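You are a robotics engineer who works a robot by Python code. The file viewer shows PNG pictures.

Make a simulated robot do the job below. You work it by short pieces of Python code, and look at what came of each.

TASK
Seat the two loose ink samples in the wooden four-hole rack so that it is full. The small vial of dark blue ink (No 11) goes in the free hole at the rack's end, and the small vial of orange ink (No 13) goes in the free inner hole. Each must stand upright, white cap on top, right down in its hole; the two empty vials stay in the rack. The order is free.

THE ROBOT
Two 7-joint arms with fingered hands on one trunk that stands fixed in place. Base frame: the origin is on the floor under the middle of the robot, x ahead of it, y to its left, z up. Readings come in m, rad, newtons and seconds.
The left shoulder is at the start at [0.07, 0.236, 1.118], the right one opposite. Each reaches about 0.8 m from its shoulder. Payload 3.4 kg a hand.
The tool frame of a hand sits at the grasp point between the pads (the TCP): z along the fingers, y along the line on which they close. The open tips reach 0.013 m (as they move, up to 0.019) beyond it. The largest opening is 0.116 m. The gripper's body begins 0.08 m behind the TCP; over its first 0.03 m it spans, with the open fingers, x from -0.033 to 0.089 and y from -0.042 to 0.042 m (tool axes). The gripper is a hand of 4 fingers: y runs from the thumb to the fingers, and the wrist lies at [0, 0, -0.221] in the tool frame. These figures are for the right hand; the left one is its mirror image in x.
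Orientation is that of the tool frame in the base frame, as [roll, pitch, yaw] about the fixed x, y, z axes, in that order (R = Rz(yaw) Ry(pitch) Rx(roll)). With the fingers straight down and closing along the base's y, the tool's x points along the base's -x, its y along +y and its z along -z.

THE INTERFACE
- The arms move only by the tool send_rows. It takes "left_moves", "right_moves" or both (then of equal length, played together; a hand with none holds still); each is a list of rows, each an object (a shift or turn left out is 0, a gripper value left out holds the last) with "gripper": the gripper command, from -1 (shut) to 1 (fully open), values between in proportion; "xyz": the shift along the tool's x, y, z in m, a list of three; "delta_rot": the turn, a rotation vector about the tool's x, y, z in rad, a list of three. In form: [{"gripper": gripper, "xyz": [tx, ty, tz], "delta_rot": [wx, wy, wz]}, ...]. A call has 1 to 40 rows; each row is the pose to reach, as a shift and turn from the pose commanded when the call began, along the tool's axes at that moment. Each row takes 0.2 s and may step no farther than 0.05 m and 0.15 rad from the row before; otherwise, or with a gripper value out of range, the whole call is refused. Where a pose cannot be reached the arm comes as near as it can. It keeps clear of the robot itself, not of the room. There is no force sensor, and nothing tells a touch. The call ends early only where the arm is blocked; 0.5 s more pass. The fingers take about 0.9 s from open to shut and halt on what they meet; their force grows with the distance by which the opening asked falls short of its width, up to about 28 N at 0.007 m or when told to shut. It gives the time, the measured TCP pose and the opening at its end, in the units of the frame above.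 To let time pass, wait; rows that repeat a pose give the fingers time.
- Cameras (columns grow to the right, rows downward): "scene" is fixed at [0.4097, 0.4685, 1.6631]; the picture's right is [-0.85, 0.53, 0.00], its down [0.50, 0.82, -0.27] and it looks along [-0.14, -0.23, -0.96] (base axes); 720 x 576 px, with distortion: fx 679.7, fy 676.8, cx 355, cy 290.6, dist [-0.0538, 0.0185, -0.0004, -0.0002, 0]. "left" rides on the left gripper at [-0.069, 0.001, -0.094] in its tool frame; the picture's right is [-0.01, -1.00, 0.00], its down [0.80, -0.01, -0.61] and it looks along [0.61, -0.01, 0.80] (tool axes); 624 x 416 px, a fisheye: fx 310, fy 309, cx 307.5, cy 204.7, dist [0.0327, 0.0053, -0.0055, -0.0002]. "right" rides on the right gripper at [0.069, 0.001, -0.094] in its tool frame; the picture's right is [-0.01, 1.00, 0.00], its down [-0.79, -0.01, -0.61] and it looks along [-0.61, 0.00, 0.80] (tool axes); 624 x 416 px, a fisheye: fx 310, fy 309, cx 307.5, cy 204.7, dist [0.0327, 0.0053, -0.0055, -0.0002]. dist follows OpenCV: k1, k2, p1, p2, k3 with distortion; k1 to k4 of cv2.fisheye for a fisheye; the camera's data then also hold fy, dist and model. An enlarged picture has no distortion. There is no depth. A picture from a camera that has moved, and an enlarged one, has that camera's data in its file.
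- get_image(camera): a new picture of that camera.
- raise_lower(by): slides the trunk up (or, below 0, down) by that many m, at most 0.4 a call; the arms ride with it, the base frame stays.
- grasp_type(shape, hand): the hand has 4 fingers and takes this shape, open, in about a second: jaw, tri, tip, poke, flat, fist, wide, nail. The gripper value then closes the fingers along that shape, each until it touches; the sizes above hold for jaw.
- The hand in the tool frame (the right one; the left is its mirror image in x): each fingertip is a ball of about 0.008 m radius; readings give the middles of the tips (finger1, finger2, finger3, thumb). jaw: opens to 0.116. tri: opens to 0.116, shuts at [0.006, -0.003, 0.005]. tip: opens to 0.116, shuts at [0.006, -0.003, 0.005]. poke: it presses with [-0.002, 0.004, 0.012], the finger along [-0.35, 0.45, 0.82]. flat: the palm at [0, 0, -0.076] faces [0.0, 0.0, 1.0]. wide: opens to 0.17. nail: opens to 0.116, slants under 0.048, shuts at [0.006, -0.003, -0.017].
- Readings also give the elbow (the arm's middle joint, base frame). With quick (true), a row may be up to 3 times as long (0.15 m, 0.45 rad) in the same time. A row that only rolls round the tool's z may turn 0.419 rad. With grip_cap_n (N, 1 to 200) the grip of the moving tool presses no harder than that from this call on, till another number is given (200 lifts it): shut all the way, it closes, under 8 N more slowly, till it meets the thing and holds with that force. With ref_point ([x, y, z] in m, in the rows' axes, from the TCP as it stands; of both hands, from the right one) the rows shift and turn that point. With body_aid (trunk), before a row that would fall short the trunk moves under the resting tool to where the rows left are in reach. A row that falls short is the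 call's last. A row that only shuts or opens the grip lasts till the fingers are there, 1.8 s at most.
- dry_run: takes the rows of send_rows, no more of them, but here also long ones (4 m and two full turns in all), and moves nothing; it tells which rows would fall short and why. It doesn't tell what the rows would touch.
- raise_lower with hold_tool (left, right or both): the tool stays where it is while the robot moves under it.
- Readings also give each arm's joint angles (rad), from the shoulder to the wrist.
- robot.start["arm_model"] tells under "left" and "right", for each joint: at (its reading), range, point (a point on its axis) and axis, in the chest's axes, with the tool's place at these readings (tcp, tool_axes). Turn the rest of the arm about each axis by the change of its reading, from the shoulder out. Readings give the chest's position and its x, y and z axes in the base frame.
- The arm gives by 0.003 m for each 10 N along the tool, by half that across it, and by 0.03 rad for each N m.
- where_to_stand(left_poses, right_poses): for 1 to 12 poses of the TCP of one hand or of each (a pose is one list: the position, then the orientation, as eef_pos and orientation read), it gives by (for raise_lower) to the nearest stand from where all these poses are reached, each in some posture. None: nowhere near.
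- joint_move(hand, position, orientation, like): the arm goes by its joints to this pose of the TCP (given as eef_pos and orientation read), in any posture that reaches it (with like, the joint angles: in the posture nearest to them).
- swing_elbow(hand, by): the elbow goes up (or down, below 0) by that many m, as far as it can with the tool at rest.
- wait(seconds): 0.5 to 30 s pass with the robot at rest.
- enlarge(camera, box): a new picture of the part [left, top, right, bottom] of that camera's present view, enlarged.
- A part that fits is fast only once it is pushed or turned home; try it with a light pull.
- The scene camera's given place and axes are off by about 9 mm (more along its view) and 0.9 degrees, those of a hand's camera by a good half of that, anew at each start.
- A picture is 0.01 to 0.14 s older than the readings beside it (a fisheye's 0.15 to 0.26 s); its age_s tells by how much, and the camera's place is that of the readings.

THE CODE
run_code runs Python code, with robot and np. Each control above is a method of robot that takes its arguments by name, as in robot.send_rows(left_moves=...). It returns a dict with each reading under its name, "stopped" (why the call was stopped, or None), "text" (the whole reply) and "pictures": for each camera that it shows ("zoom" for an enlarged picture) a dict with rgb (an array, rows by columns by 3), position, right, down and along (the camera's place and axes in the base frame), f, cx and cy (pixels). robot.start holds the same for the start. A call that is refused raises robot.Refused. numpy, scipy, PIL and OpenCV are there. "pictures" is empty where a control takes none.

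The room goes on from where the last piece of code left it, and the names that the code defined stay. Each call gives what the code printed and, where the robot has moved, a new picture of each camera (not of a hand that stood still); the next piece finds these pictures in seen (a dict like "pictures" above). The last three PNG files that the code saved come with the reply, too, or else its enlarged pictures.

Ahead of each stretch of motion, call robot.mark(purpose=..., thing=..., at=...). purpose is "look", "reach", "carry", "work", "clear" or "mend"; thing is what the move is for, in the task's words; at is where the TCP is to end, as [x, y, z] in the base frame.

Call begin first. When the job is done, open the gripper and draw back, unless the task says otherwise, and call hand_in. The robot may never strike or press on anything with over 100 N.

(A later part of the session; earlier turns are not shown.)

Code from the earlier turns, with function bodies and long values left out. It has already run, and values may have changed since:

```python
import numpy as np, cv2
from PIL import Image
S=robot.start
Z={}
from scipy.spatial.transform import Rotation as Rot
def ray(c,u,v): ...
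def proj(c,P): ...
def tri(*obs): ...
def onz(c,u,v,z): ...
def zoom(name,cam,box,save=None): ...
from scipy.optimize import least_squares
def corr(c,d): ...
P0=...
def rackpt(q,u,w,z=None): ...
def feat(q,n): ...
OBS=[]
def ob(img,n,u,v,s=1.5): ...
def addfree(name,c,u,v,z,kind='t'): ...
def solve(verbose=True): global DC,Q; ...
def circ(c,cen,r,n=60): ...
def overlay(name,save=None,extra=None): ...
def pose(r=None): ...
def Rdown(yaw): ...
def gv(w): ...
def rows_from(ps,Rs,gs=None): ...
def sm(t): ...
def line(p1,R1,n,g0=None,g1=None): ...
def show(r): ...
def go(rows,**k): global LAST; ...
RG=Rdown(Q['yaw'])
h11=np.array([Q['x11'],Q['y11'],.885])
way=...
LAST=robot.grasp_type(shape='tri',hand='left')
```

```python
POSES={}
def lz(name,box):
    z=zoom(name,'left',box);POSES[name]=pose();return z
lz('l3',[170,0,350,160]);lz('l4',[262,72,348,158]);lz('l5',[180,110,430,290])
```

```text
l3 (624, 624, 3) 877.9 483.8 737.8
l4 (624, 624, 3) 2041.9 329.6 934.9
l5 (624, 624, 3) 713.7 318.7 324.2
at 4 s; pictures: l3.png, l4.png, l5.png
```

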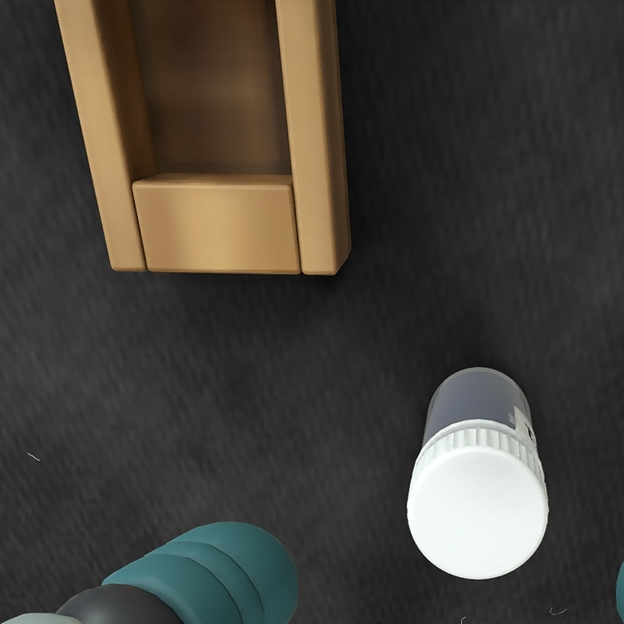

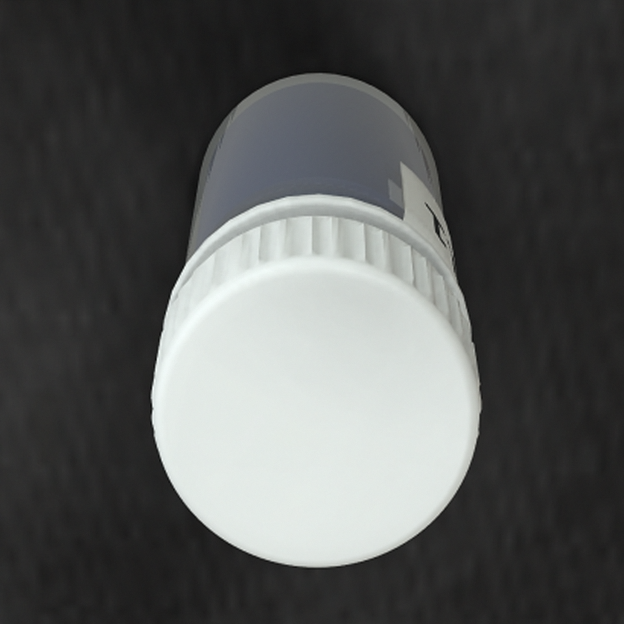

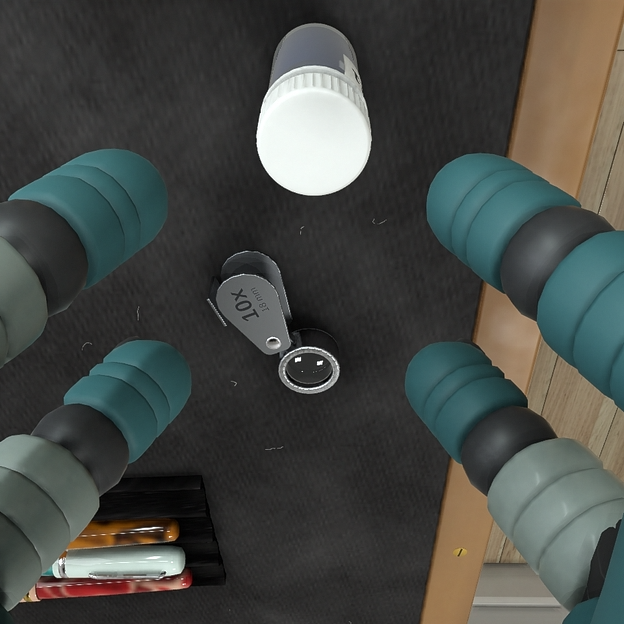

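```python
from scipy.ndimage import map_coordinates
def edgepts(name,cu,cv,r0,r1,angs,thr=None,out_dark=True):
    g=Z[name]['rgb'].astype(float).mean(2);pts=[]
    for a in np.radians(angs):
        rr=np.arange(r0,r1,.25);v=map_coordinates(g,[cv+rr*np.sin(a),cu+rr*np.cos(a)],order=1)
        d=np.convolve(np.gradient(v),np.ones(7)/7,'same');d[:4]=0;d[-4:]=0
        i=np.argmin(d) if out_dark else np.argmax(np.abs(d))
        pts.append((cu+rr[i]*np.cos(a),cv+rr[i]*np.sin(a)))
    return np.array(pts)
STOP={'l1':0,'l2':0,'l3':1,'l4':1,'l5':1}
CIRC=[] # (img,feat,radius key,pts,sigma)
BALL=[] # (img,centre in base,pts)
CIRC.append(('l4',('cap',11),'rc',edgepts('l4',316,415,135,185,np.arange(10,171,16)),.0003))
CIRC.append(('l4',('bot',11),'rb',np.array([(316,72),(270,82),(365,82),(232,110),(402,109)]),.0005))
CIRC.append(('r2',('bot',13),'rb',np.array([(97,325),(110,292),(140,266),(170,257)]),.001))
CIRC.append(('r2',('cap',13),'rc',edgepts('r2',318,371,25,80,np.arange(70,121,15)),.001))
print(CIRC[0][3].round(1))
for n,u,v in [(('o',1,1),336,275),(('o',1,-1),111,270),(('h',4,1,-1),132,182),(('h',4,1,1),293,184)]: ob('l3',n,u,v,2)
ob('l5',('f','lp'),273,342,1)
addfree('ld',Z['s2'],336,240,.76);ob('s2',('t','ld'),336,240,3);ob('l5',('t','ld'),379,222,2);ob('l1',('t','ld'),268,511,2)
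addfree('le',Z['s2'],334,317,.76);ob('s2',('t','le'),334,317,3);ob('l5',('t','le'),302,229,2);ob('l1',('t','le'),218,478,2)
p,R=POSES['l5']
for tip,pts in [((-.019,.028,.0045),[(168,196),(160,170),(140,154),(164,220)]),((-.019,-.028,.0045),[(426,205),(433,178),(453,160),(430,228)]),((.019,.028,.0045),[(191,376),(185,356),(168,343),(187,396)]),((.019,-.028,.0045),[(405,378),(411,358),(428,346),(409,398)])]:
    BALL.append(('l5',p+R.apply(tip),np.array(pts)))
P0['rt']=.008
def rays(c,pts):
    pts=np.asarray(pts,float);x=(pts[:,0]-c['cx'])/c['f'];y=(pts[:,1]-c['cy'])/c['f']
    d=np.outer(x,c['right'])+np.outer(y,c['down'])+c['along'];return np.array(c['position']),d/np.linalg.norm(d,axis=1)[:,None]
def cam(name,nuis=True):
    d=DC[name[0]]+(NU[STOP[name]] if nuis and name in STOP and STOP[name]<len(NU) else 0);return corr(Z[name],d)
def solve(verbose=True):
    global Q,DC,NU
    keys=list(P0);ns=max(STOP.values())+1;x0=np.r_[[P0[k] for k in keys],np.zeros(18+6*ns)]
    def unpack(x):
        q=dict(zip(keys,x));d=x[len(keys):].reshape(-1,6);return q,{'s':d[0],'l':d[1],'r':d[2]},d[3:]
    def res(x):
        q,d,nu=unpack(x);r=[];cams={}
        def C(img):
            if img not in cams:cams[img]=corr(Z[img],d[img[0]]+(nu[STOP[img]] if img in STOP else 0))
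            return cams[img]
        for img,n,u,v,s in OBS: r+=list((proj(C(img),feat(q,n))[0]-[u,v])/s)
        for img,n,rk,pts,s in CIRC:
            P=feat(q,n);o,D=rays(C(img),pts);X=o+D*((P[2]-o[2])/D[:,2])[:,None];r+=list((np.linalg.norm(X-P,axis=1)-q[rk])/s)
        for img,P,pts in BALL:
            o,D=rays(corr(Z[img],d['l']),pts);r+=list((np.linalg.norm(np.cross(D,P-o),axis=1)-q['rt'])/.0006)
        r+=list(d['s'][:3]/.006)+list(d['s'][3:]/.01)
        for k in 'lr': r+=list(d[k][:3]/.003)+list(d[k][3:]/.0055)
        r+=list((nu[:,:3]/.0007).ravel())+list((nu[:,3:]/.002).ravel())
        return np.array(r)
    o=least_squares(res,x0,x_scale=.01,loss='soft_l1',f_scale=2)
    Q,DC,NU=unpack(o.x);r=res(o.x);P0.update(Q)
    sd=np.sqrt(np.diag(np.linalg.pinv(o.jac.T@o.jac)))
    if verbose:
        print({k:(round(Q[k],4),round(s,4)) for k,s in zip(keys[:22],sd)},'rt',Q['rt']);print({k:v.round(4) for k,v in DC.items()});print(NU.round(4));print('rms',r.std())
        for i,ob_ in enumerate(OBS):
            if np.abs(r[2*i:2*i+2]).max()>2: print(ob_,(r[2*i:2*i+2]*ob_[4]).round(1))
        print('circ/ball',r[2*len(OBS):-18-6*ns].round(1))
        for i in (1,2,3,4):print('hole',i,rackpt(Q,(i-2.5)*Q['p'],0).round(4))
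solve()
def overlay(name,save=None,extra=None):
    c=cam(name);im=np.ascontiguousarray(Z[name]['rgb']).copy()
    def pl(p,col):
        if np.abs(p).max()<1e5: cv2.polylines(im,[(p*16).astype(np.int32)],True,col,1,cv2.LINE_AA,4)
    for i in (1,2,3,4): pl(proj(c,[feat(Q,('h',i,a,b)) for a,b in((1,1),(1,-1),(-1,-1),(-1,1))]),(0,255,0))
    pl(proj(c,[feat(Q,('o',a,b)) for a,b in((1,1),(1,-1),(-1,-1),(-1,1))]),(0,255,0))
    for k in (11,12,13,14):
        pl(circ(c,feat(Q,('cap',k)),Q['rc']),(255,0,0))
        if k in(11,13):pl(circ(c,feat(Q,('bot',k)),Q['rb']),(0,255,255))
    if extra: extra(c,pl)
    Image.fromarray(im).save(save or 'o_'+name+'.png')
def ballsil(c,P,r):
    o=c['position'];d=P-o;L=np.linalg.norm(d);d/=L;a=np.cross(d,[0,0,1.]);a/=np.linalg.norm(a);b=np.cross(d,a);t=np.linspace(0,6.283,50)
    return proj(c,P+r*L/np.sqrt(L*L-r*r)*(np.outer(np.cos(t),a)+np.outer(np.sin(t),b)))
overlay('l4');overlay('l5',extra=lambda c,pl:[pl(ballsil(cam('l5',False),b[1],Q['rt']),(255,255,0)) for b in BALL]);overlay('l3')
```

```text
[[475.8 443.2]
 [459.6 485. ]
 [432.7 520.1]
 [397.9 546. ]
 [358.  561.4]
 [316.  567. ]
 [274.1 561.1]
 [234.3 545.8]
 [199.5 519.9]
 [172.4 485. ]
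 [156.  443.2]]
{'cx': (0.404, 0.001), 'cy': (0.4725, 0.001), 'yaw': (2.3627, 0.0039), 'zr': (0.7908, 0.0022), 'L': (0.0942, 0.0005), 'Wo': (0.0217, 0.0002), 'Wi': (0.0147, 0.0001), 'p': (0.0435, 0.0002), 'h': (0.0144, 0.0001), 'zt': (0.766, 0.0024), 'zc': (0.8236, 0.0021), 'zc2': (0.83, 0.0021), 'rc': (0.0132, 0.0002), 'rb': (0.012, 0.0004), 'x13': (0.4465, 0.0012), 'y13': (0.3328, 0.0012), 'x11': (0.2775, 0.0011), 'y11': (0.5282, 0.001), 'x14': (0.4504, 0.0011), 'y14': (0.4266, 0.0011), 'x12': (0.3887, 0.001), 'y12': (0.488, 0.001)} rt 0.007683594480642806
{'s': array([ 0.0014, -0.0031,  0.0022,  0.0101, -0.0034,  0.0129]), 'l': array([ 0.0032, -0.0008, -0.0026,  0.0024,  0.0056, -0.003 ]), 'r': array([ 0.0005, -0.0004, -0.0008,  0.0001, -0.0006,  0.002 ])}
[[ 0.0002 -0.0002 -0.0001  0.0009  0.0005 -0.0004]
 [-0.0001  0.0002  0.0001 -0.0005  0.0002 -0.0001]]
rms 0.4010097186864481
circ/ball [ 0.  -0.   0.   0.1  0.   0.1 -0.1  0.  -0.1 -0.2 -0.1  0.1  0.   0.2
 -0.1  0.2  0.1 -0.3 -0.3 -0.3  0.   0.2  0.1  0.2 -0.2  0.1 -0.3 -0.1
 -0.1 -0.  -0.3  0.5  0.1  0.4 -0.   0.  -0.1  0.4  0.  -0.4]
hole 1 [0.4504 0.4267 0.7908]
hole 2 [0.4195 0.4573 0.7908]
hole 3 [0.3885 0.4878 0.7908]
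hole 4 [0.3576 0.5184 0.7908]
at 4 s; pictures: o_l4.png, o_l5.png, o_l3.png
```

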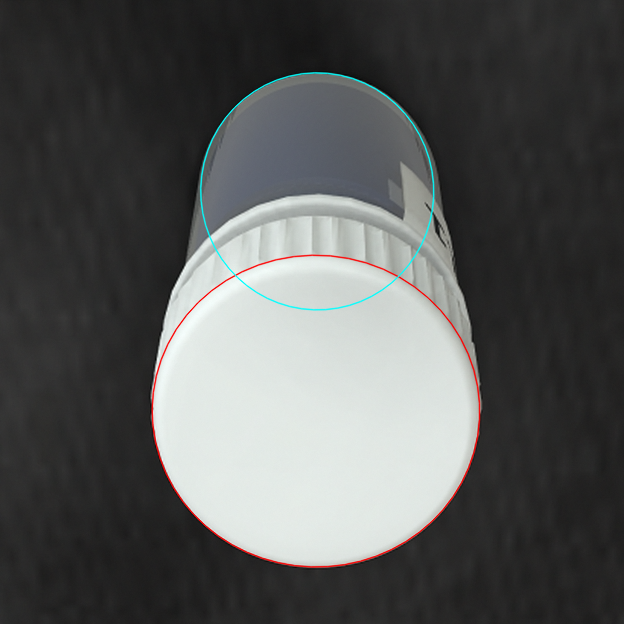

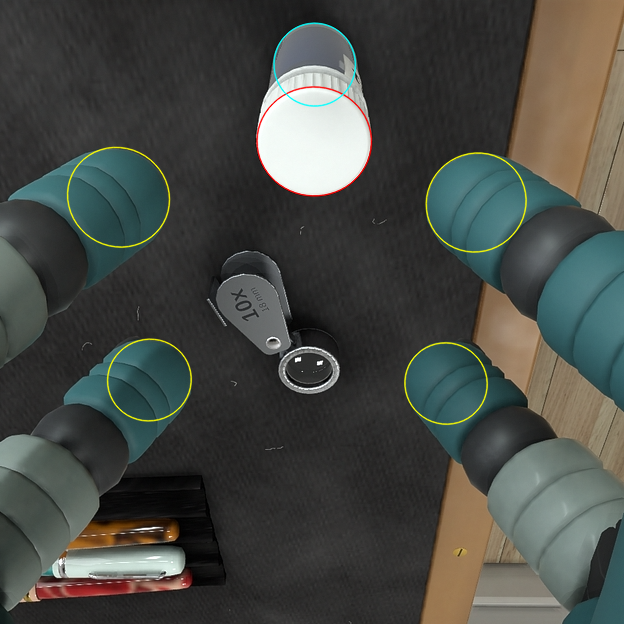

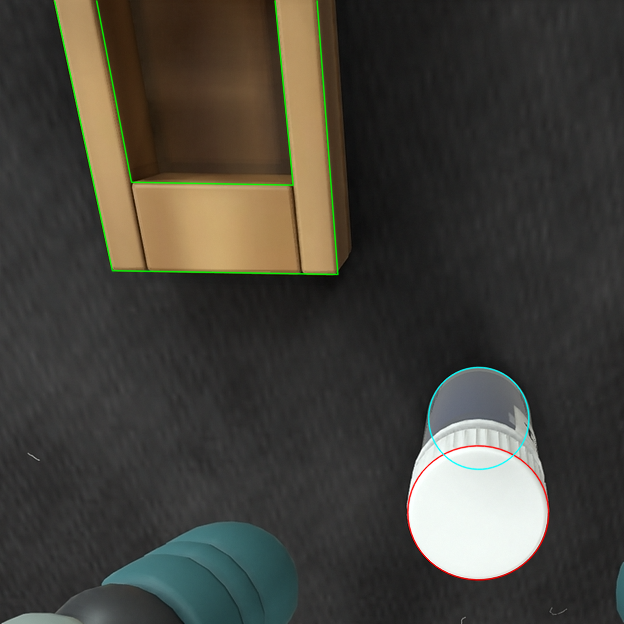

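```python
RG=Rdown(Q['yaw'])
PIN=np.array([-.0191,0,.005])   # pinch point of the camera-side pair, tool frame
def tcp_for(P,R): return np.array(P)-R.apply(PIN)
g11=tcp_for([Q['x11'],Q['y11'],Q['zc']-.006],RG);print(g11)
robot.mark(purpose='reach',thing='small vial of dark blue ink (No 11)',at=[float(a) for a in g11])
go(line(g11+[0,0,.018],RG,5))
lz('l6',[235,70,375,210]);lz('l7',[130,0,380,170]);lz('l8',[180,110,430,290])
for n in('l6','l7','l8'):STOP[n]=2
overlay('l6');overlay('l7')
```

```text
[0.2639 0.5416 0.8226]
stopped None t 5.6 pos [0.2639 0.5404 0.8421] x [-0.7105  0.7037 -0.001 ] z [-0.0004 -0.0018 -1.    ] w 0.0397
tips [[-0.0195, 0.0277, 0.0042], [0.0188, 0.0285, 0.0051], [0.0189, -0.0276, 0.0048], [-0.0195, -0.0282, 0.0035]] q [0.778, 2.096, -1.255, 1.991, 1.775, -1.068, 0.696] elbow [-0.0, 0.487, 1.2046] chest [0.0018, 0.0019, 1.1185]
l6 (624, 624, 3) 1277.8 323.3 601.5
l7 (624, 624, 3) 607.5 456.4 610.4
l8 (624, 624, 3) 713.7 318.7 324.2
at 6 s; pictures: scene, left, l8.png, o_l6.png, o_l7.png
```

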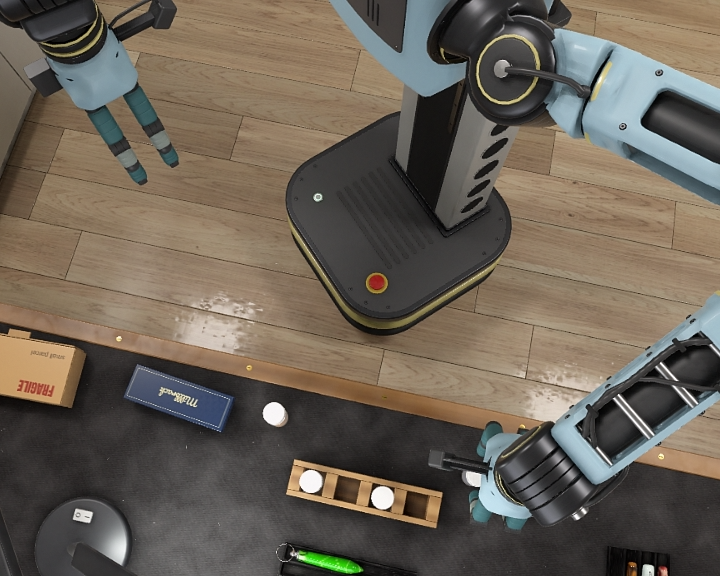

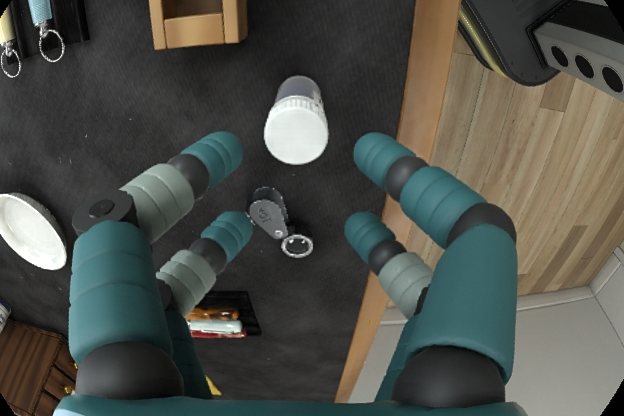

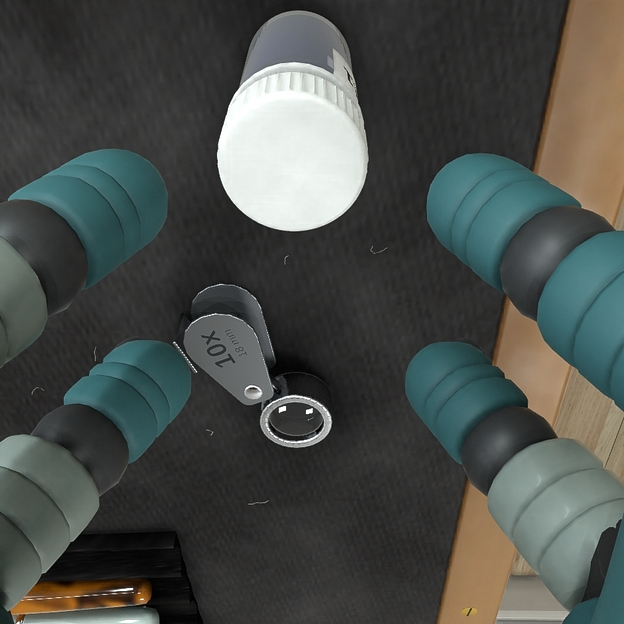

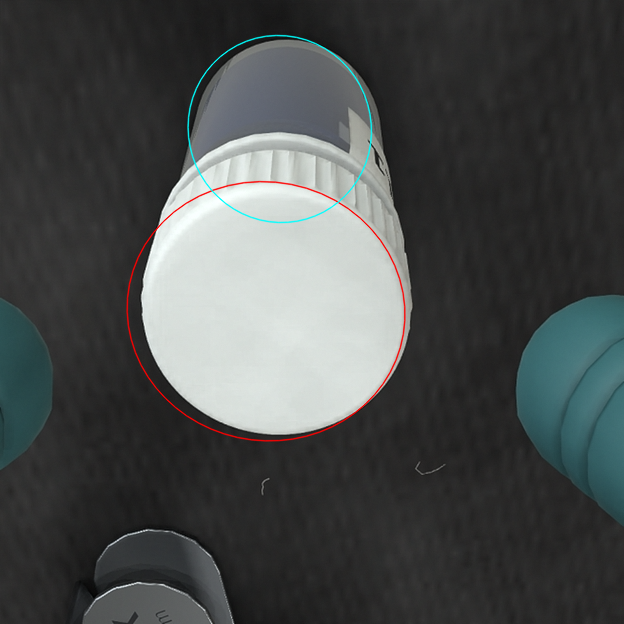

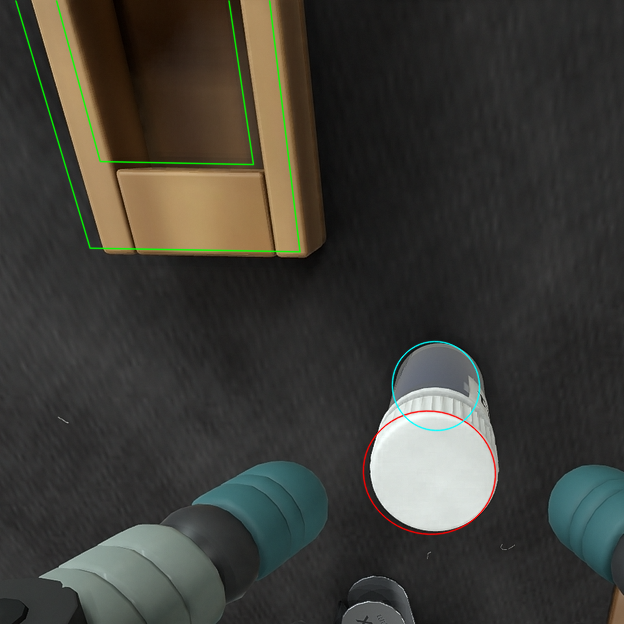

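```python
CIRC.append(('l6',('cap',11),'rc',edgepts('l6',277,310,110,155,np.arange(10,171,16)),.0003))
CIRC.append(('l6',('bot',11),'rb',np.array([(286,40),(250,47),(325,49),(220,68),(355,73)]),.0005))
for n,u,v in [(('o',1,1),309,257),(('o',1,-1),105,253),(('h',4,1,-1),116,170),(('h',4,1,1),263,173)]: ob('l7',n,u,v,2)
ob('l8',('f','lp'),253,392,1);ob('l8',('t','ld'),378,251,2);ob('l8',('t','le'),286,259,2)
ob('l8',('f','sc4'),470,611,1.5);ob('l5',('f','sc4'),460,551,1.5);ob('l1',('f','sc4'),0,0,1e6)
OBS.pop()
addfree('sc4',Z['l5'],460,551,.766,'f')
Z['s0']=S['pictures']['scene'];ob('s0',('f','sc4'),660.5,456.5,.7)
solve()
print({k:(Z['l6'][k],Z['l4'][k]) for k in('position','along','right','age_s')})
print(pose()[0],pose()[1].inv().apply(Z['l6']['position']-pose()[0]),POSES['l4'][1].inv().apply(Z['l4']['position']-POSES['l4'][0]))
overlay('l6');overlay('l7')
```

```text
{'cx': (0.4038, 0.0009), 'cy': (0.4731, 0.0009), 'yaw': (2.3635, 0.0039), 'zr': (0.787, 0.0021), 'L': (0.0949, 0.0004), 'Wo': (0.0219, 0.0002), 'Wi': (0.0148, 0.0001), 'p': (0.0438, 0.0002), 'h': (0.0145, 0.0001), 'zt': (0.762, 0.0022), 'zc': (0.8202, 0.002), 'zc2': (0.8265, 0.002), 'rc': (0.0133, 0.0002), 'rb': (0.0121, 0.0004), 'x13': (0.4466, 0.0011), 'y13': (0.3324, 0.0011), 'x11': (0.2761, 0.001), 'y11': (0.529, 0.0009), 'x14': (0.4506, 0.001), 'y14': (0.4268, 0.001), 'x12': (0.3883, 0.0008), 'y12': (0.4886, 0.0009)} rt 0.007725311968076307
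{'s': array([ 0.0015, -0.0033, -0.0006,  0.0105, -0.0033,  0.0118]), 'l': array([ 0.0031, -0.0008, -0.0023,  0.0022,  0.0059, -0.0034]), 'r': array([-0.0015, -0.0008, -0.0004,  0.0011, -0.0019,  0.0006])}
[[ 0.0002 -0.0002 -0.      0.0008  0.0006 -0.0005]
 [ 0.0002 -0.0002  0.0017 -0.0008  0.0007  0.0001]
 [-0.0004  0.0005 -0.0014  0.0003 -0.0006 -0.0001]]
rms 0.4360652065607406
circ/ball [ 0.2  0.2  0.2  0.3  0.2  0.3  0.1  0.1  0.  -0.  -0.   0.1  0.1  0.3
 -0.1  0.3  0.  -0.3 -0.3 -0.2  0.   0.2  0.1  0.2 -0.2 -0.2 -0.2 -0.2
 -0.1 -0.1 -0.1 -0.1 -0.1 -0.2 -0.2 -0.2 -0.  -0.1  0.1 -0.1 -0.2  0.
 -0.4 -0.  -0.  -0.  -0.3  0.5  0.1  0.4 -0.  -0.  -0.1  0.5  0.  -0.5]
hole 1 [0.4506 0.4269 0.787 ]
hole 2 [0.4194 0.4577 0.787 ]
hole 3 [0.3881 0.4884 0.787 ]
hole 4 [0.3569 0.5192 0.787 ]
{'position': (array([0.3122, 0.4926, 0.9355]), array([0.3255, 0.4857, 0.9788])), 'along': (array([-0.4352,  0.4185, -0.7972]), array([-0.4338,  0.4196, -0.7973])), 'right': (array([-0.6954, -0.7186,  0.0024]), array([-0.6957, -0.7184,  0.0004])), 'age_s': (0.179, 0.184)}
[0.2639 0.5404 0.8421] [-0.068  -0.0001 -0.0933] [-0.0689  0.0009 -0.0953]
at 6 s; pictures: o_l6.png, o_l7.png
```

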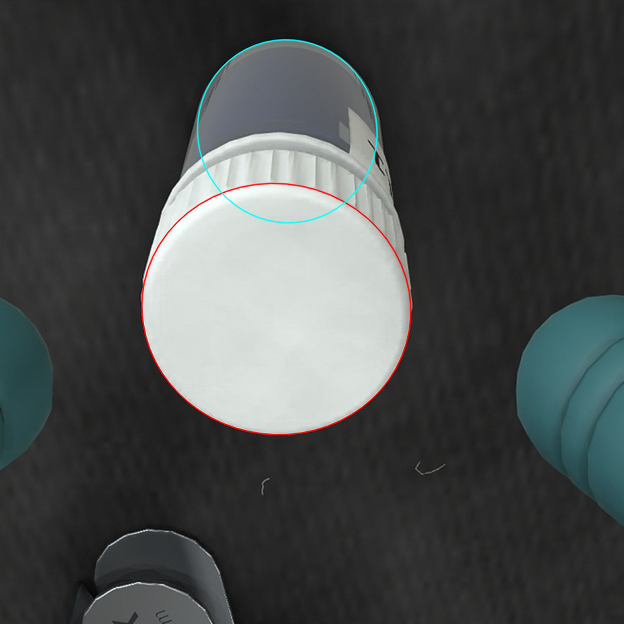

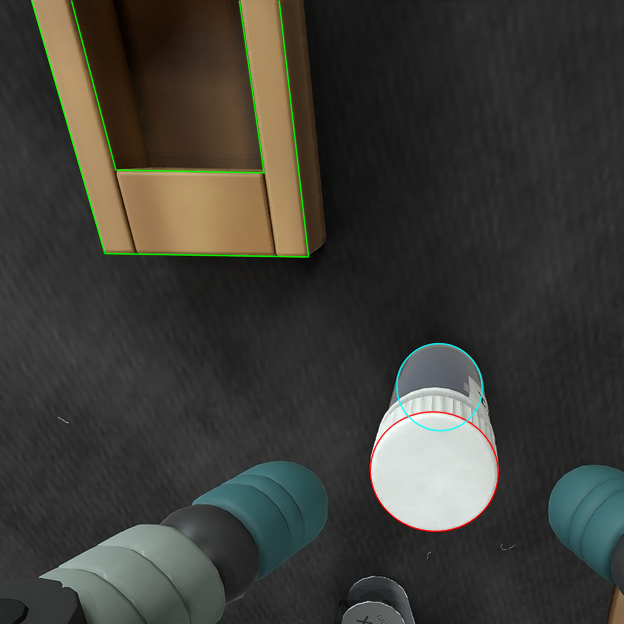

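```python
old=Z['l6'];lz('l6b',[235,70,375,210])
print(Z['l6b']['position'],old['position'],Z['l6b']['age_s'])
print((edgepts('l6b',277,310,110,155,np.arange(10,171,16))-edgepts('l6',277,310,110,155,np.arange(10,171,16))).round(2).T)
g=robot.get_image(camera='left');print(g['text']);print(g.keys())
```

```text
l6b (624, 624, 3) 1277.8 323.3 601.5
[0.3122 0.4926 0.9355] [0.3122 0.4926 0.9355] 0.179
[[0. 0. 0. 0. 0. 0. 0. 0. 0. 0. 0.]
 [0. 0. 0. 0. 0. 0. 0. 0. 0. 0. 0.]]
taken
dict_keys(['stopped', 'text', 'taken', 'pictures'])
at 6 s; pictures: l6b.png
```

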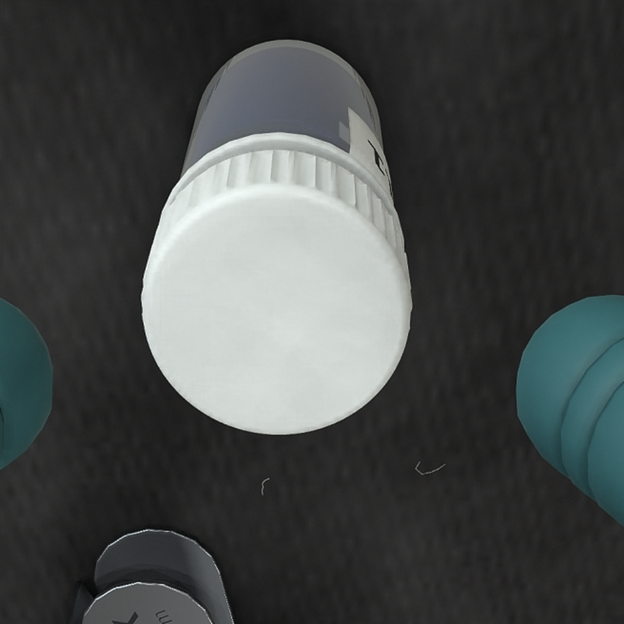

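```python
def camR(c):
    R=np.stack([c['right'],c['down'],c['along']],1).astype(float);U,_,Vt=np.linalg.svd(R);return Rot.from_matrix(U@Vt)
POSES['l1']=POSES['l2']=pose(S)
STOPIMG={0:'l1',1:'l4',2:'l6'}
MR=Rot.concatenate([POSES[n][1].inv()*camR(Z[n]) for n in STOPIMG.values()]).mean();MP=np.array([-.069,.001,-.094])
print(MR.as_matrix().T)
def stop_prior(k):
    n=STOPIMG[k];p1,R1=POSES[n];R2=camR(Z[n])*MR.inv();R=Rot.concatenate([R1,R2]).mean()
    return (p1+Z[n]['position']-R.apply(MP))/2,R
def toolpose(k,nu=None):
    p,R=SP[k];n=(NU if nu is None else nu)[k];return p+n[:3],R*Rot.from_rotvec(n[3:])
def mount(c,p,R,d):
    o=dict(c);Rc=R*MR;o['position']=p+R.apply(MP)+Rc.apply(d[:3]);o['right'],o['down'],o['along']=(Rc*Rot.from_rotvec(d[3:])).as_matrix().T;return o
def toolcam(name): return mount(Z[name],np.zeros(3),Rot.identity(),DC['l'])
def cam(name): return mount(Z[name],*toolpose(STOP[name]),DC['l']) if name in STOP else corr(Z[name],DC[name[0]])
p,R=POSES['l5'];BALL=[(a,R.inv().apply(b-p).round(4),c) for a,b,c in BALL]
BALL=[(a,np.array([np.sign(b[0])*.0191,np.sign(b[1])*.028,.0047]),c) for a,b,c in BALL]
def solve(verbose=True):
    global Q,DC,NU,SP
    keys=list(P0);ns=max(STOP.values())+1;SP=[stop_prior(k) for k in range(ns)];x0=np.r_[[P0[k] for k in keys],np.zeros(18+6*ns)]
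    def unpack(x):
        q=dict(zip(keys,x));d=x[len(keys):].reshape(-1,6);return q,{'s':d[0],'l':d[1],'r':d[2]},d[3:]
    def res(x):
        q,d,nu=unpack(x);r=[];cams={}
        def C(img):
            if img not in cams:cams[img]=mount(Z[img],*toolpose(STOP[img],nu),d['l']) if img in STOP else corr(Z[img],d[img[0]])
            return cams[img]
        for img,n,u,v,s in OBS: r+=list((proj(C(img),feat(q,n))[0]-[u,v])/s)
        for img,n,rk,pts,s in CIRC:
            P=feat(q,n);o,D=rays(C(img),pts);X=o+D*((P[2]-o[2])/D[:,2])[:,None];r+=list((np.linalg.norm(X-P,axis=1)-q[rk])/s)
        for img,P,pts in BALL:
            o,D=rays(mount(Z[img],np.zeros(3),Rot.identity(),d['l']),pts);r+=list((np.linalg.norm(np.cross(D,P-o),axis=1)-q['rt'])/.0005)
        r+=list(d['s'][:3]/.006)+list(d['s'][3:]/.01)
        for k in 'lr': r+=list(d[k][:3]/.003)+list(d[k][3:]/.0055)
        r+=list((nu[:,:3]/.0007).ravel())+list((nu[:,3:]/.0018).ravel())
        return np.array(r)
    o=least_squares(res,x0,x_scale=.01,loss='soft_l1',f_scale=2)
    Q,DC,NU=unpack(o.x);r=res(o.x);P0.update(Q)
    sd=np.sqrt(np.diag(np.linalg.pinv(o.jac.T@o.jac)))
    if verbose:
        print({k:(round(Q[k],4),round(s,4)) for k,s in zip(keys[:22],sd)},'rt',Q['rt']);print({k:v.round(4) for k,v in DC.items()});print(NU.round(4));print('rms',r.std())
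        for i,ob_ in enumerate(OBS):
            if np.abs(r[2*i:2*i+2]).max()>2: print(ob_,(r[2*i:2*i+2]*ob_[4]).round(1))
        print('circ/ball max',np.abs(r[2*len(OBS):-18-6*ns]).max().round(1))
        for i in (1,2,3,4):print('hole',i,rackpt(Q,(i-2.5)*Q['p'],0).round(4))
solve()
p,R=toolpose(2);print('tool',p,R.as_matrix()[:,2]);print('cap in tool',R.inv().apply(feat(Q,('cap',11))-p))
```

```text
[[-0.0107 -0.9999 -0.0002]
 [ 0.7961 -0.0084 -0.6051]
 [ 0.6051 -0.0066  0.7962]]
{'cx': (0.4042, 0.0008), 'cy': (0.4729, 0.0008), 'yaw': (2.3634, 0.0037), 'zr': (0.7886, 0.0019), 'L': (0.0947, 0.0004), 'Wo': (0.0219, 0.0002), 'Wi': (0.0148, 0.0001), 'p': (0.0438, 0.0002), 'h': (0.0145, 0.0001), 'zt': (0.7637, 0.002), 'zc': (0.8216, 0.0018), 'zc2': (0.828, 0.0019), 'rc': (0.0133, 0.0002), 'rb': (0.0121, 0.0004), 'x13': (0.4469, 0.0011), 'y13': (0.3325, 0.0011), 'x11': (0.2768, 0.0008), 'y11': (0.5288, 0.0008), 'x14': (0.4509, 0.001), 'y14': (0.4268, 0.0009), 'x12': (0.3888, 0.0008), 'y12': (0.4885, 0.0008)} rt 0.007671755192534003
{'s': array([ 0.0009, -0.0037, -0.0007,  0.01  , -0.0031,  0.0119]), 'l': array([ 0.0033, -0.0003, -0.0035,  0.0007,  0.0049, -0.0039]), 'r': array([-0.0011, -0.0003, -0.0007,  0.0007, -0.0013,  0.0013])}
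[[ 0.0001 -0.0001 -0.0001 -0.0001 -0.0003 -0.0003]
 [-0.0004  0.0004 -0.001   0.0002  0.0007 -0.0004]
 [ 0.0004 -0.0001  0.0011 -0.0001 -0.0005  0.    ]]
rms 0.4059349875780488
circ/ball max 0.7
hole 1 [0.4509 0.4269 0.7886]
hole 2 [0.4198 0.4576 0.7886]
hole 3 [0.3886 0.4883 0.7886]
hole 4 [0.3574 0.519  0.7886]
tool [0.2635 0.5402 0.8428] [ 0.0001 -0.0026 -1.    ]
cap in tool [-0.0174  0.0013  0.0212]
at 6 s; pictures: none, as the robot has not moved
```

```python
d=np.array([.0017,.0013,.0222])
rows=[{'xyz':[float(a) for a in d*np.array([min(1,s*1.6),min(1,s*1.6),s])],'gripper':gv(.04)} for s in sm(np.arange(1,5)/4)]
rows+=[{'xyz':[float(a) for a in d],'gripper':gv(w)} for w in(.036,.028,.020,.020)]
go(rows,grip_cap_n=7)
lz('l9',[225,60,375,210]);lz('l10',[180,110,430,290])
```

```text
stopped None t 8.4 pos [0.2636 0.5427 0.8199] x [-0.7105  0.7037 -0.001 ] z [-0.0004 -0.0018 -1.    ] w 0.0214
tips [[-0.0184, 0.018, 0.0044], [0.0194, 0.0081, 0.0012], [0.0185, -0.0081, 0.0009], [-0.0189, -0.0201, 0.0042]] q [0.757, 2.054, -1.295, 1.965, 1.744, -1.011, 0.705] elbow [0.0044, 0.4908, 1.1978] chest [0.0018, 0.0019, 1.1185]
l9 (624, 624, 3) 1175.7 344.1 603.4
l10 (624, 624, 3) 713.7 318.7 324.2
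at 9 s; pictures: scene, left, l9.png, l10.png
```

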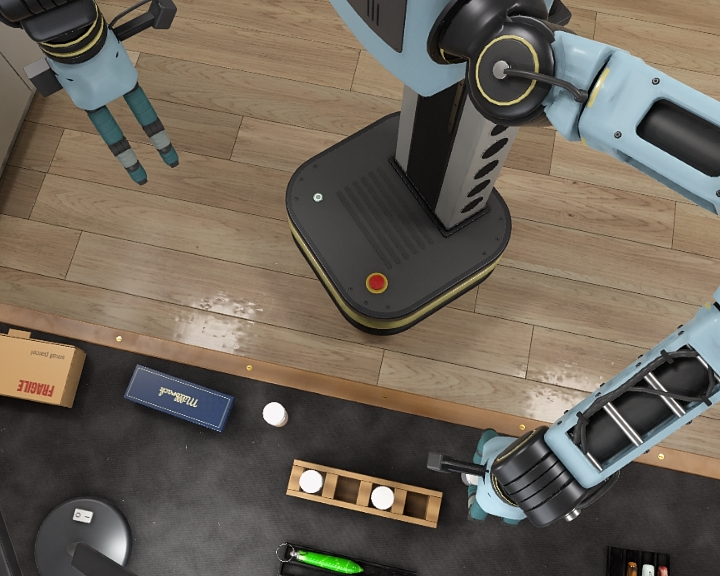

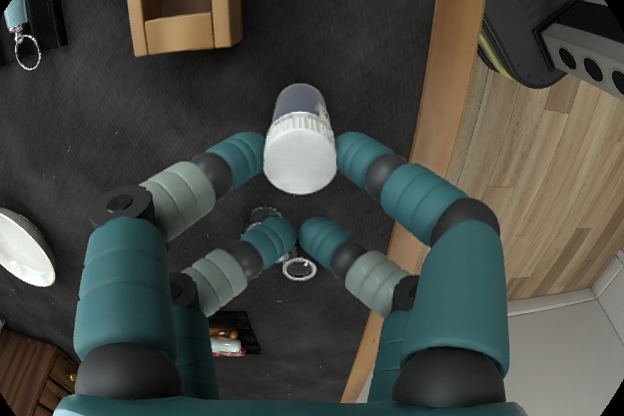

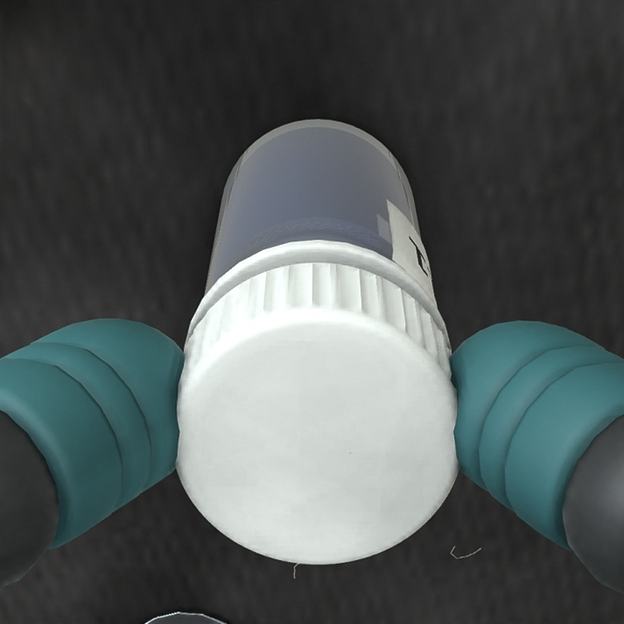

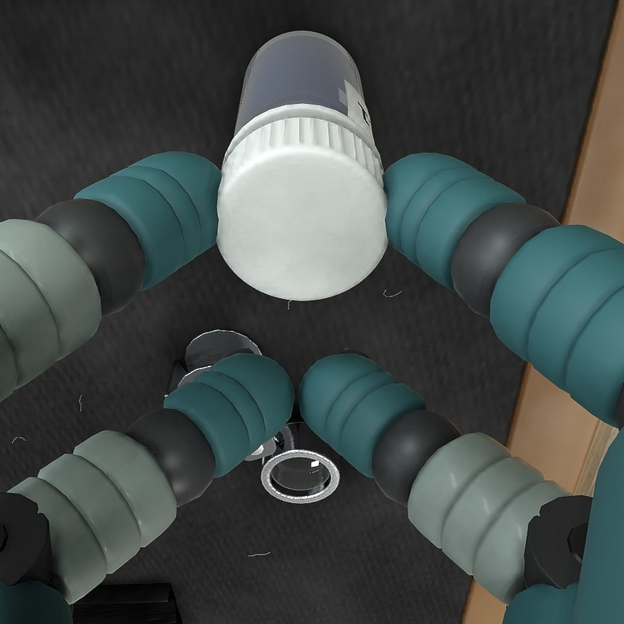

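```python
def vialfit(name,top,bot,c=None,x0=None,save=True):
    c=c or toolcam(name);H=Q['zc']-Q['zt']
    def geo(x):
        a=np.array([x[3],x[4],1.]);a/=np.linalg.norm(a);return x[:3],a
    def res(x):
        P,a=geo(x);r=[]
        for C,rad,pts in((P,Q['rc'],top),(P+H*a,Q['rb'],bot)):
            o,D=rays(c,pts);X=o+D*(((C-o)@a)/(D@a))[:,None];r+=list((np.linalg.norm(X-C,axis=1)-rad)/.0002)
        return np.array(r)
    o=least_squares(res,x0 if x0 is not None else [-.019,0,0,0,0],x_scale=.01,loss='soft_l1');P,a=geo(o.x)
    im=np.ascontiguousarray(Z[name]['rgb']).copy();e1=np.cross(a,[0,1,0]);e1/=np.linalg.norm(e1);e2=np.cross(a,e1);t=np.linspace(0,6.283,60)
    for C,rad,col in((P,Q['rc'],(255,0,0)),(P+H*a,Q['rb'],(0,255,255))):
        cv2.polylines(im,[(proj(c,C+rad*(np.outer(np.cos(t),e1)+np.outer(np.sin(t),e2)))*16).astype(np.int32)],True,col,1,cv2.LINE_AA,4)
    if save:Image.fromarray(im).save('v_'+name+'.png')
    print('cap',P,'axis',a,'bottom',P+H*a,'res',np.abs(o.fun).max().round(1));return P,a,P+H*a
P,a,B=vialfit('l9',edgepts('l9',317,430,115,160,np.arange(25,156,13)),edgepts('l9',317,210,70,115,np.arange(215,326,11)))
H4=rackpt(Q,1.5*Q['p'],0)
p0,R0=pose()
def carry(p1,R1,up,n):
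    # lift first, swing over, end at p1
    p0,R0=pose();t=np.arange(1,n+1)/n;rv=(R0.inv()*R1).as_rotvec()
    sxy=sm((t-.25)/.75);z=p0[2]+(up-p0[2])*sm(t/.5)+(p1[2]-up)*sm((t-.6)/.4)
    return [np.r_[p0[:2]+(p1[:2]-p0[:2])*s,zz] for s,zz in zip(sxy,z)],[R0*Rot.from_rotvec(rv*s) for s in sxy]
t1=H4+[0,0,.012]-R0.apply(B);print(H4,t1)
```

```text
cap [-0.0181 -0.0009 -0.0027] axis [-0.0223  0.016   0.9996] bottom [-0.0194  0.      0.0552] res 0.6
[0.3574 0.519  0.7886] [0.3437 0.5327 0.8557]
at 9 s; pictures: v_l9.png
```

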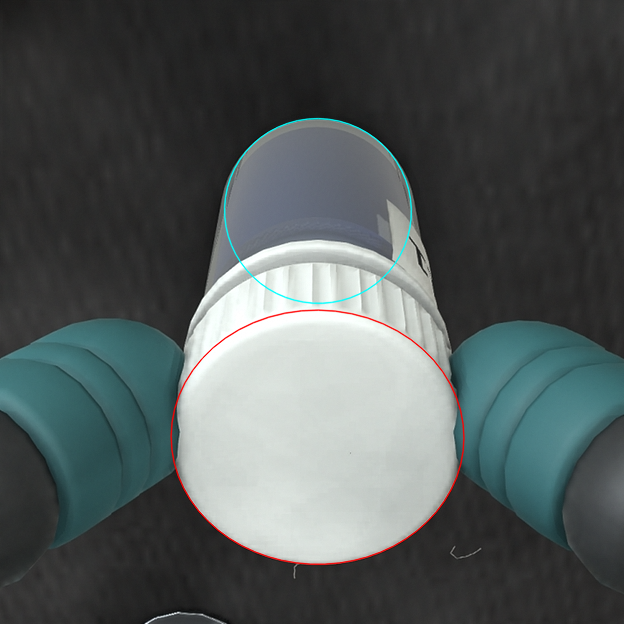

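```python
robot.mark(purpose='carry',thing='small vial of dark blue ink (No 11)',at=[float(t1[0]),float(t1[1]),float(t1[2]-.031)])
ps,Rs=carry(t1,R0,t1[2]+.006,11);print(np.array(ps))
go(rows_from(ps,Rs))
lz('l11',[225,60,375,210]);lz('l12',[200,0,400,170]);zoom('rB','right',[556,40,624,130])
```

```text
[[0.2636 0.5427 0.8235]
 [0.2636 0.5427 0.8325]
 [0.2638 0.5427 0.8437]
 [0.2686 0.5421 0.8541]
 [0.2782 0.5409 0.8608]
 [0.2911 0.5393 0.8617]
 [0.3055 0.5375 0.8616]
 [0.3196 0.5357 0.8603]
 [0.3318 0.5342 0.8583]
 [0.3404 0.5331 0.8565]
 [0.3437 0.5327 0.8557]]
stopped None t 11.1 pos [0.3429 0.5343 0.8561] x [-0.7126  0.7016  0.001 ] z [ 0.0018  0.0033 -1.    ] w 0.0208
tips [[-0.0184, 0.018, 0.0044], [0.0194, 0.0108, 0.0026], [0.0189, -0.0105, 0.0025], [-0.0193, -0.0195, 0.005]] q [0.737, 1.838, -1.016, 1.81, 1.703, -1.271, 0.803] elbow [0.0454, 0.5057, 1.1614] chest [0.0022, 0.002, 1.1185]
l11 (624, 624, 3) 1175.7 344.1 603.4
l12 (624, 624, 3) 805.5 337.0 679.3
rB (624, 624, 3) 819.2 -838.6 820.0
at 11 s; pictures: scene, left, l11.png, l12.png, rB.png
```

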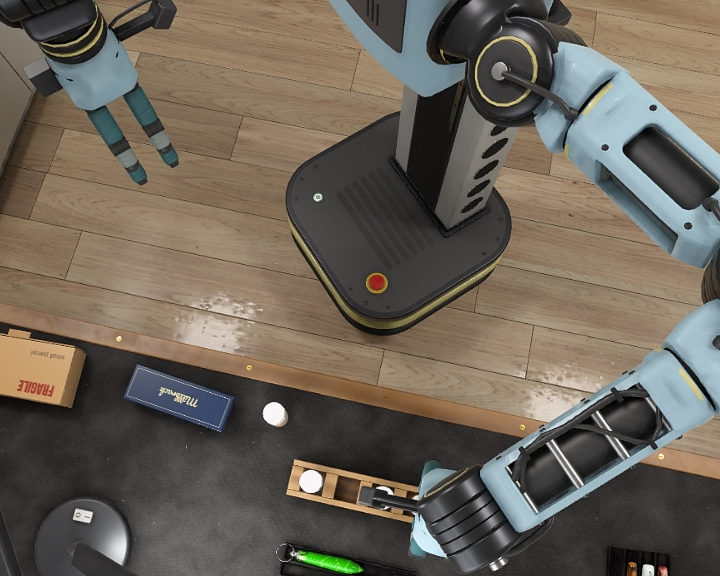

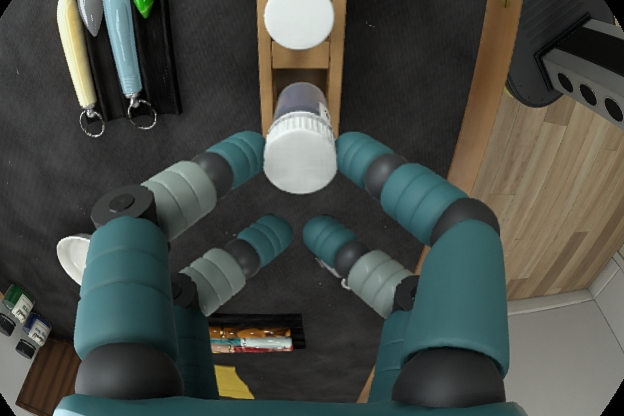

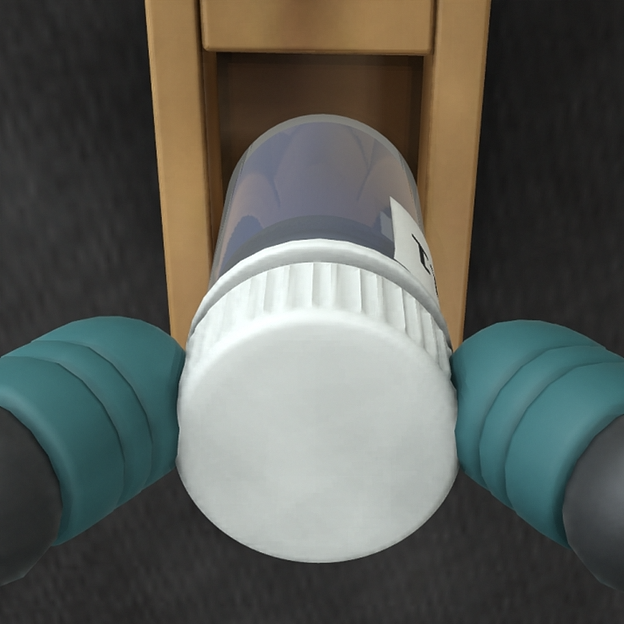

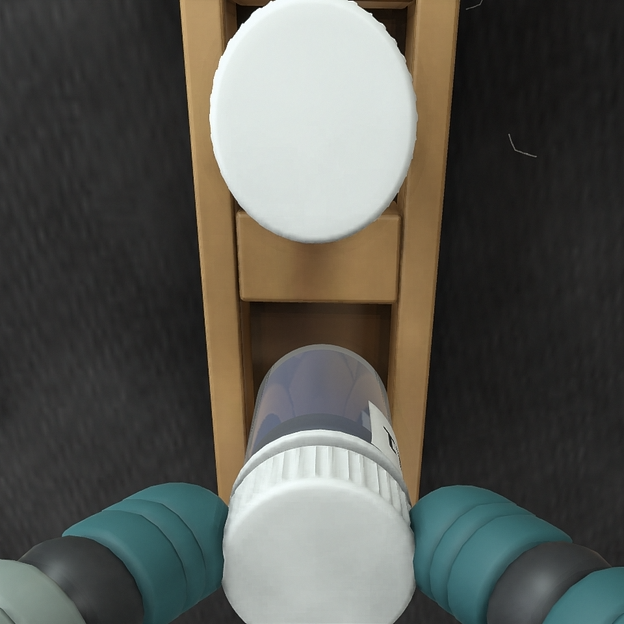

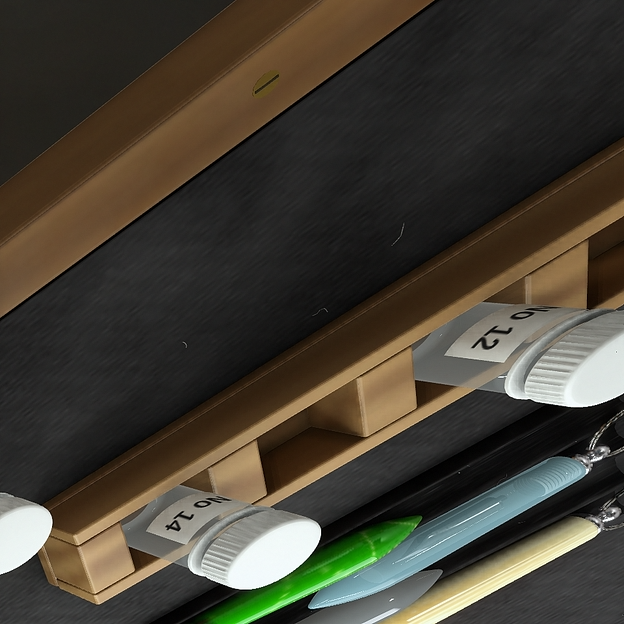

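```python
STOP['l11']=STOP['l12']=3;STOPIMG[3]='l11'
ob('l11',('h',4,-1,-1),202,50,2);ob('l11',('h',4,-1,1),434,55,2)
ob('l12',('h',3,1,-1),236,211,2);ob('l12',('h',3,1,1),402,214,2);ob('l12',('t','lc'),519,148,3)
CIRC.append(('l12',('cap',12),'rc',edgepts('l12',313,120,85,135,[0,20,45,70,90,110,135,160,180]),.0004))
solve()
P,a,B=vialfit('l11',edgepts('l11',317,430,115,160,np.arange(35,146,11)),np.array([(322,114),(290,119),(355,120),(260,137),(385,139)]))
p,R=toolpose(3);H4=rackpt(Q,1.5*Q['p'],0)
print('hole in tool',R.inv().apply(H4-p),'tool z',R.as_matrix()[:,2],'vertical in tool',R.inv().apply([0,0,-1]))
Bw=p+R.apply(B);print('foot',Bw,'hole',H4,'diff tool',R.inv().apply(H4-Bw))
overlay('l12',extra=lambda c,pl:pl(circ(c,np.r_[Bw[:2],Q['zr']],Q['rb']),(255,255,0)))
```

```text
{'cx': (0.4047, 0.0007), 'cy': (0.4732, 0.0007), 'yaw': (2.3639, 0.0036), 'zr': (0.7886, 0.0018), 'L': (0.0948, 0.0004), 'Wo': (0.0219, 0.0002), 'Wi': (0.0148, 0.0001), 'p': (0.0438, 0.0002), 'h': (0.0145, 0.0001), 'zt': (0.7637, 0.0019), 'zc': (0.8216, 0.0017), 'zc2': (0.8283, 0.0018), 'rc': (0.0134, 0.0002), 'rb': (0.0121, 0.0004), 'x13': (0.4475, 0.001), 'y13': (0.3328, 0.001), 'x11': (0.2772, 0.0008), 'y11': (0.529, 0.0007), 'x14': (0.4515, 0.0009), 'y14': (0.427, 0.0009), 'x12': (0.3894, 0.0007), 'y12': (0.4887, 0.0007)} rt 0.007668424531747278
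{'s': array([-0.0002, -0.004 , -0.001 ,  0.0091, -0.0023,  0.0112]), 'l': array([ 0.0034, -0.0002, -0.0035,  0.0021,  0.0043, -0.0046]), 'r': array([-0.0012,  0.0001, -0.0006, -0.    , -0.0009,  0.0013])}
[[ 0.0002 -0.0001  0.     -0.0002 -0.0004 -0.0005]
 [-0.0001  0.0006 -0.0008  0.0001  0.0007 -0.0004]
 [ 0.0007  0.0001  0.0012 -0.0002 -0.0006 -0.0001]
 [-0.0008 -0.0004 -0.0003  0.0002 -0.      0.0003]]
rms 0.5276291780295174
circ/ball max 5.5
hole 1 [0.4515 0.4272 0.7886]
hole 2 [0.4203 0.4579 0.7886]
hole 3 [0.3891 0.4886 0.7886]
hole 4 [0.3579 0.5193 0.7886]
cap [-0.0165 -0.0009 -0.0005] axis [-0.0517  0.0067  0.9986] bottom [-0.0195 -0.0005  0.0573] res 0.1
hole in tool [-0.0219  0.0002  0.0672] tool z [ 0.0011  0.0036 -1.    ] vertical in tool [-0.0017 -0.0033  1.    ]
foot [0.3557 0.5204 0.7985] hole [0.3579 0.5193 0.7886] diff tool [-0.0024  0.0008  0.0099]
at 11 s; pictures: v_l11.png, o_l12.png
```

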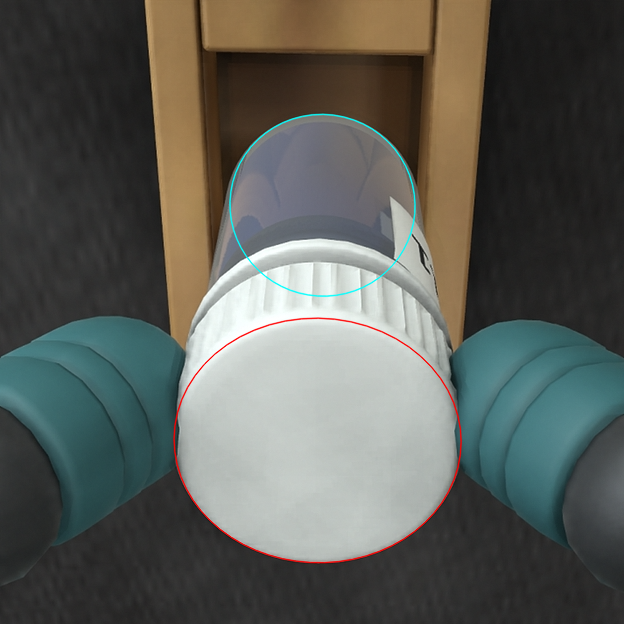

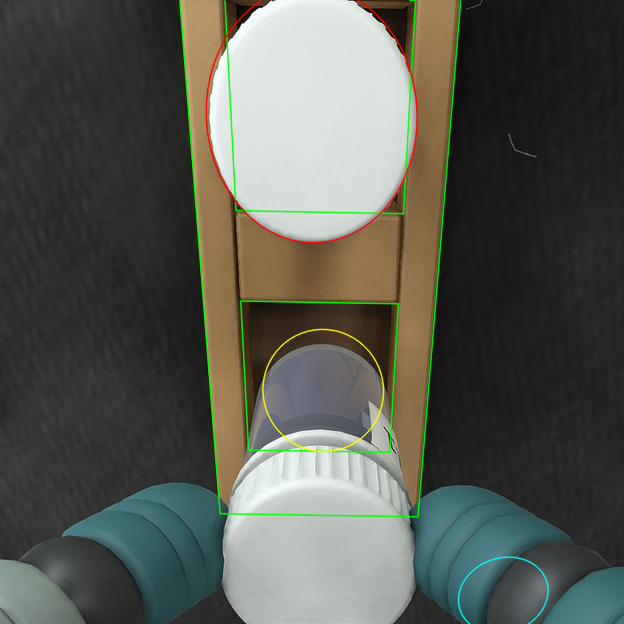

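```python
top=np.r_[edgepts('l11',317,430,115,160,np.arange(35,146,11)),[(317,308),(317,308),(317,308)]]
P,a,B=vialfit('l11',top,np.array([(322,114),(290,119),(355,120),(260,137),(385,139)]))
Bw=p+R.apply(B);e=H4-Bw;print(R.inv().apply(e))
dxy=R.inv().apply([e[0],e[1],0]);dz=R.inv().apply([0,0,e[2]-.003])
t=np.arange(1,6)/5
go([{'xyz':[float(v) for v in dxy*sm(s*2)+dz*sm(s)]} for s in t])
lz('l13',[225,60,375,210]);lz('l14',[200,0,400,170])
```

```text
cap [-0.018  -0.0009 -0.0024] axis [-0.0316  0.0068  0.9995] bottom [-0.0198 -0.0005  0.0555] res 0.3
[-0.002   0.0008  0.0117]
stopped None t 12.7 pos [0.3449 0.5324 0.8405] x [-0.7126  0.7016  0.001 ] z [ 0.0018  0.0033 -1.    ] w 0.0199
tips [[-0.0189, 0.0178, 0.0051], [0.0192, 0.0099, 0.0012], [0.0189, -0.0105, 0.0025], [-0.0193, -0.0195, 0.005]] q [0.719, 1.813, -1.033, 1.799, 1.682, -1.237, 0.815] elbow [0.051, 0.5076, 1.1605] chest [0.0021, 0.002, 1.1185]
l13 (624, 624, 3) 1175.7 344.1 603.4
l14 (624, 624, 3) 805.5 337.0 679.3
at 13 s; pictures: scene, left, v_l11.png, l13.png, l14.png
```

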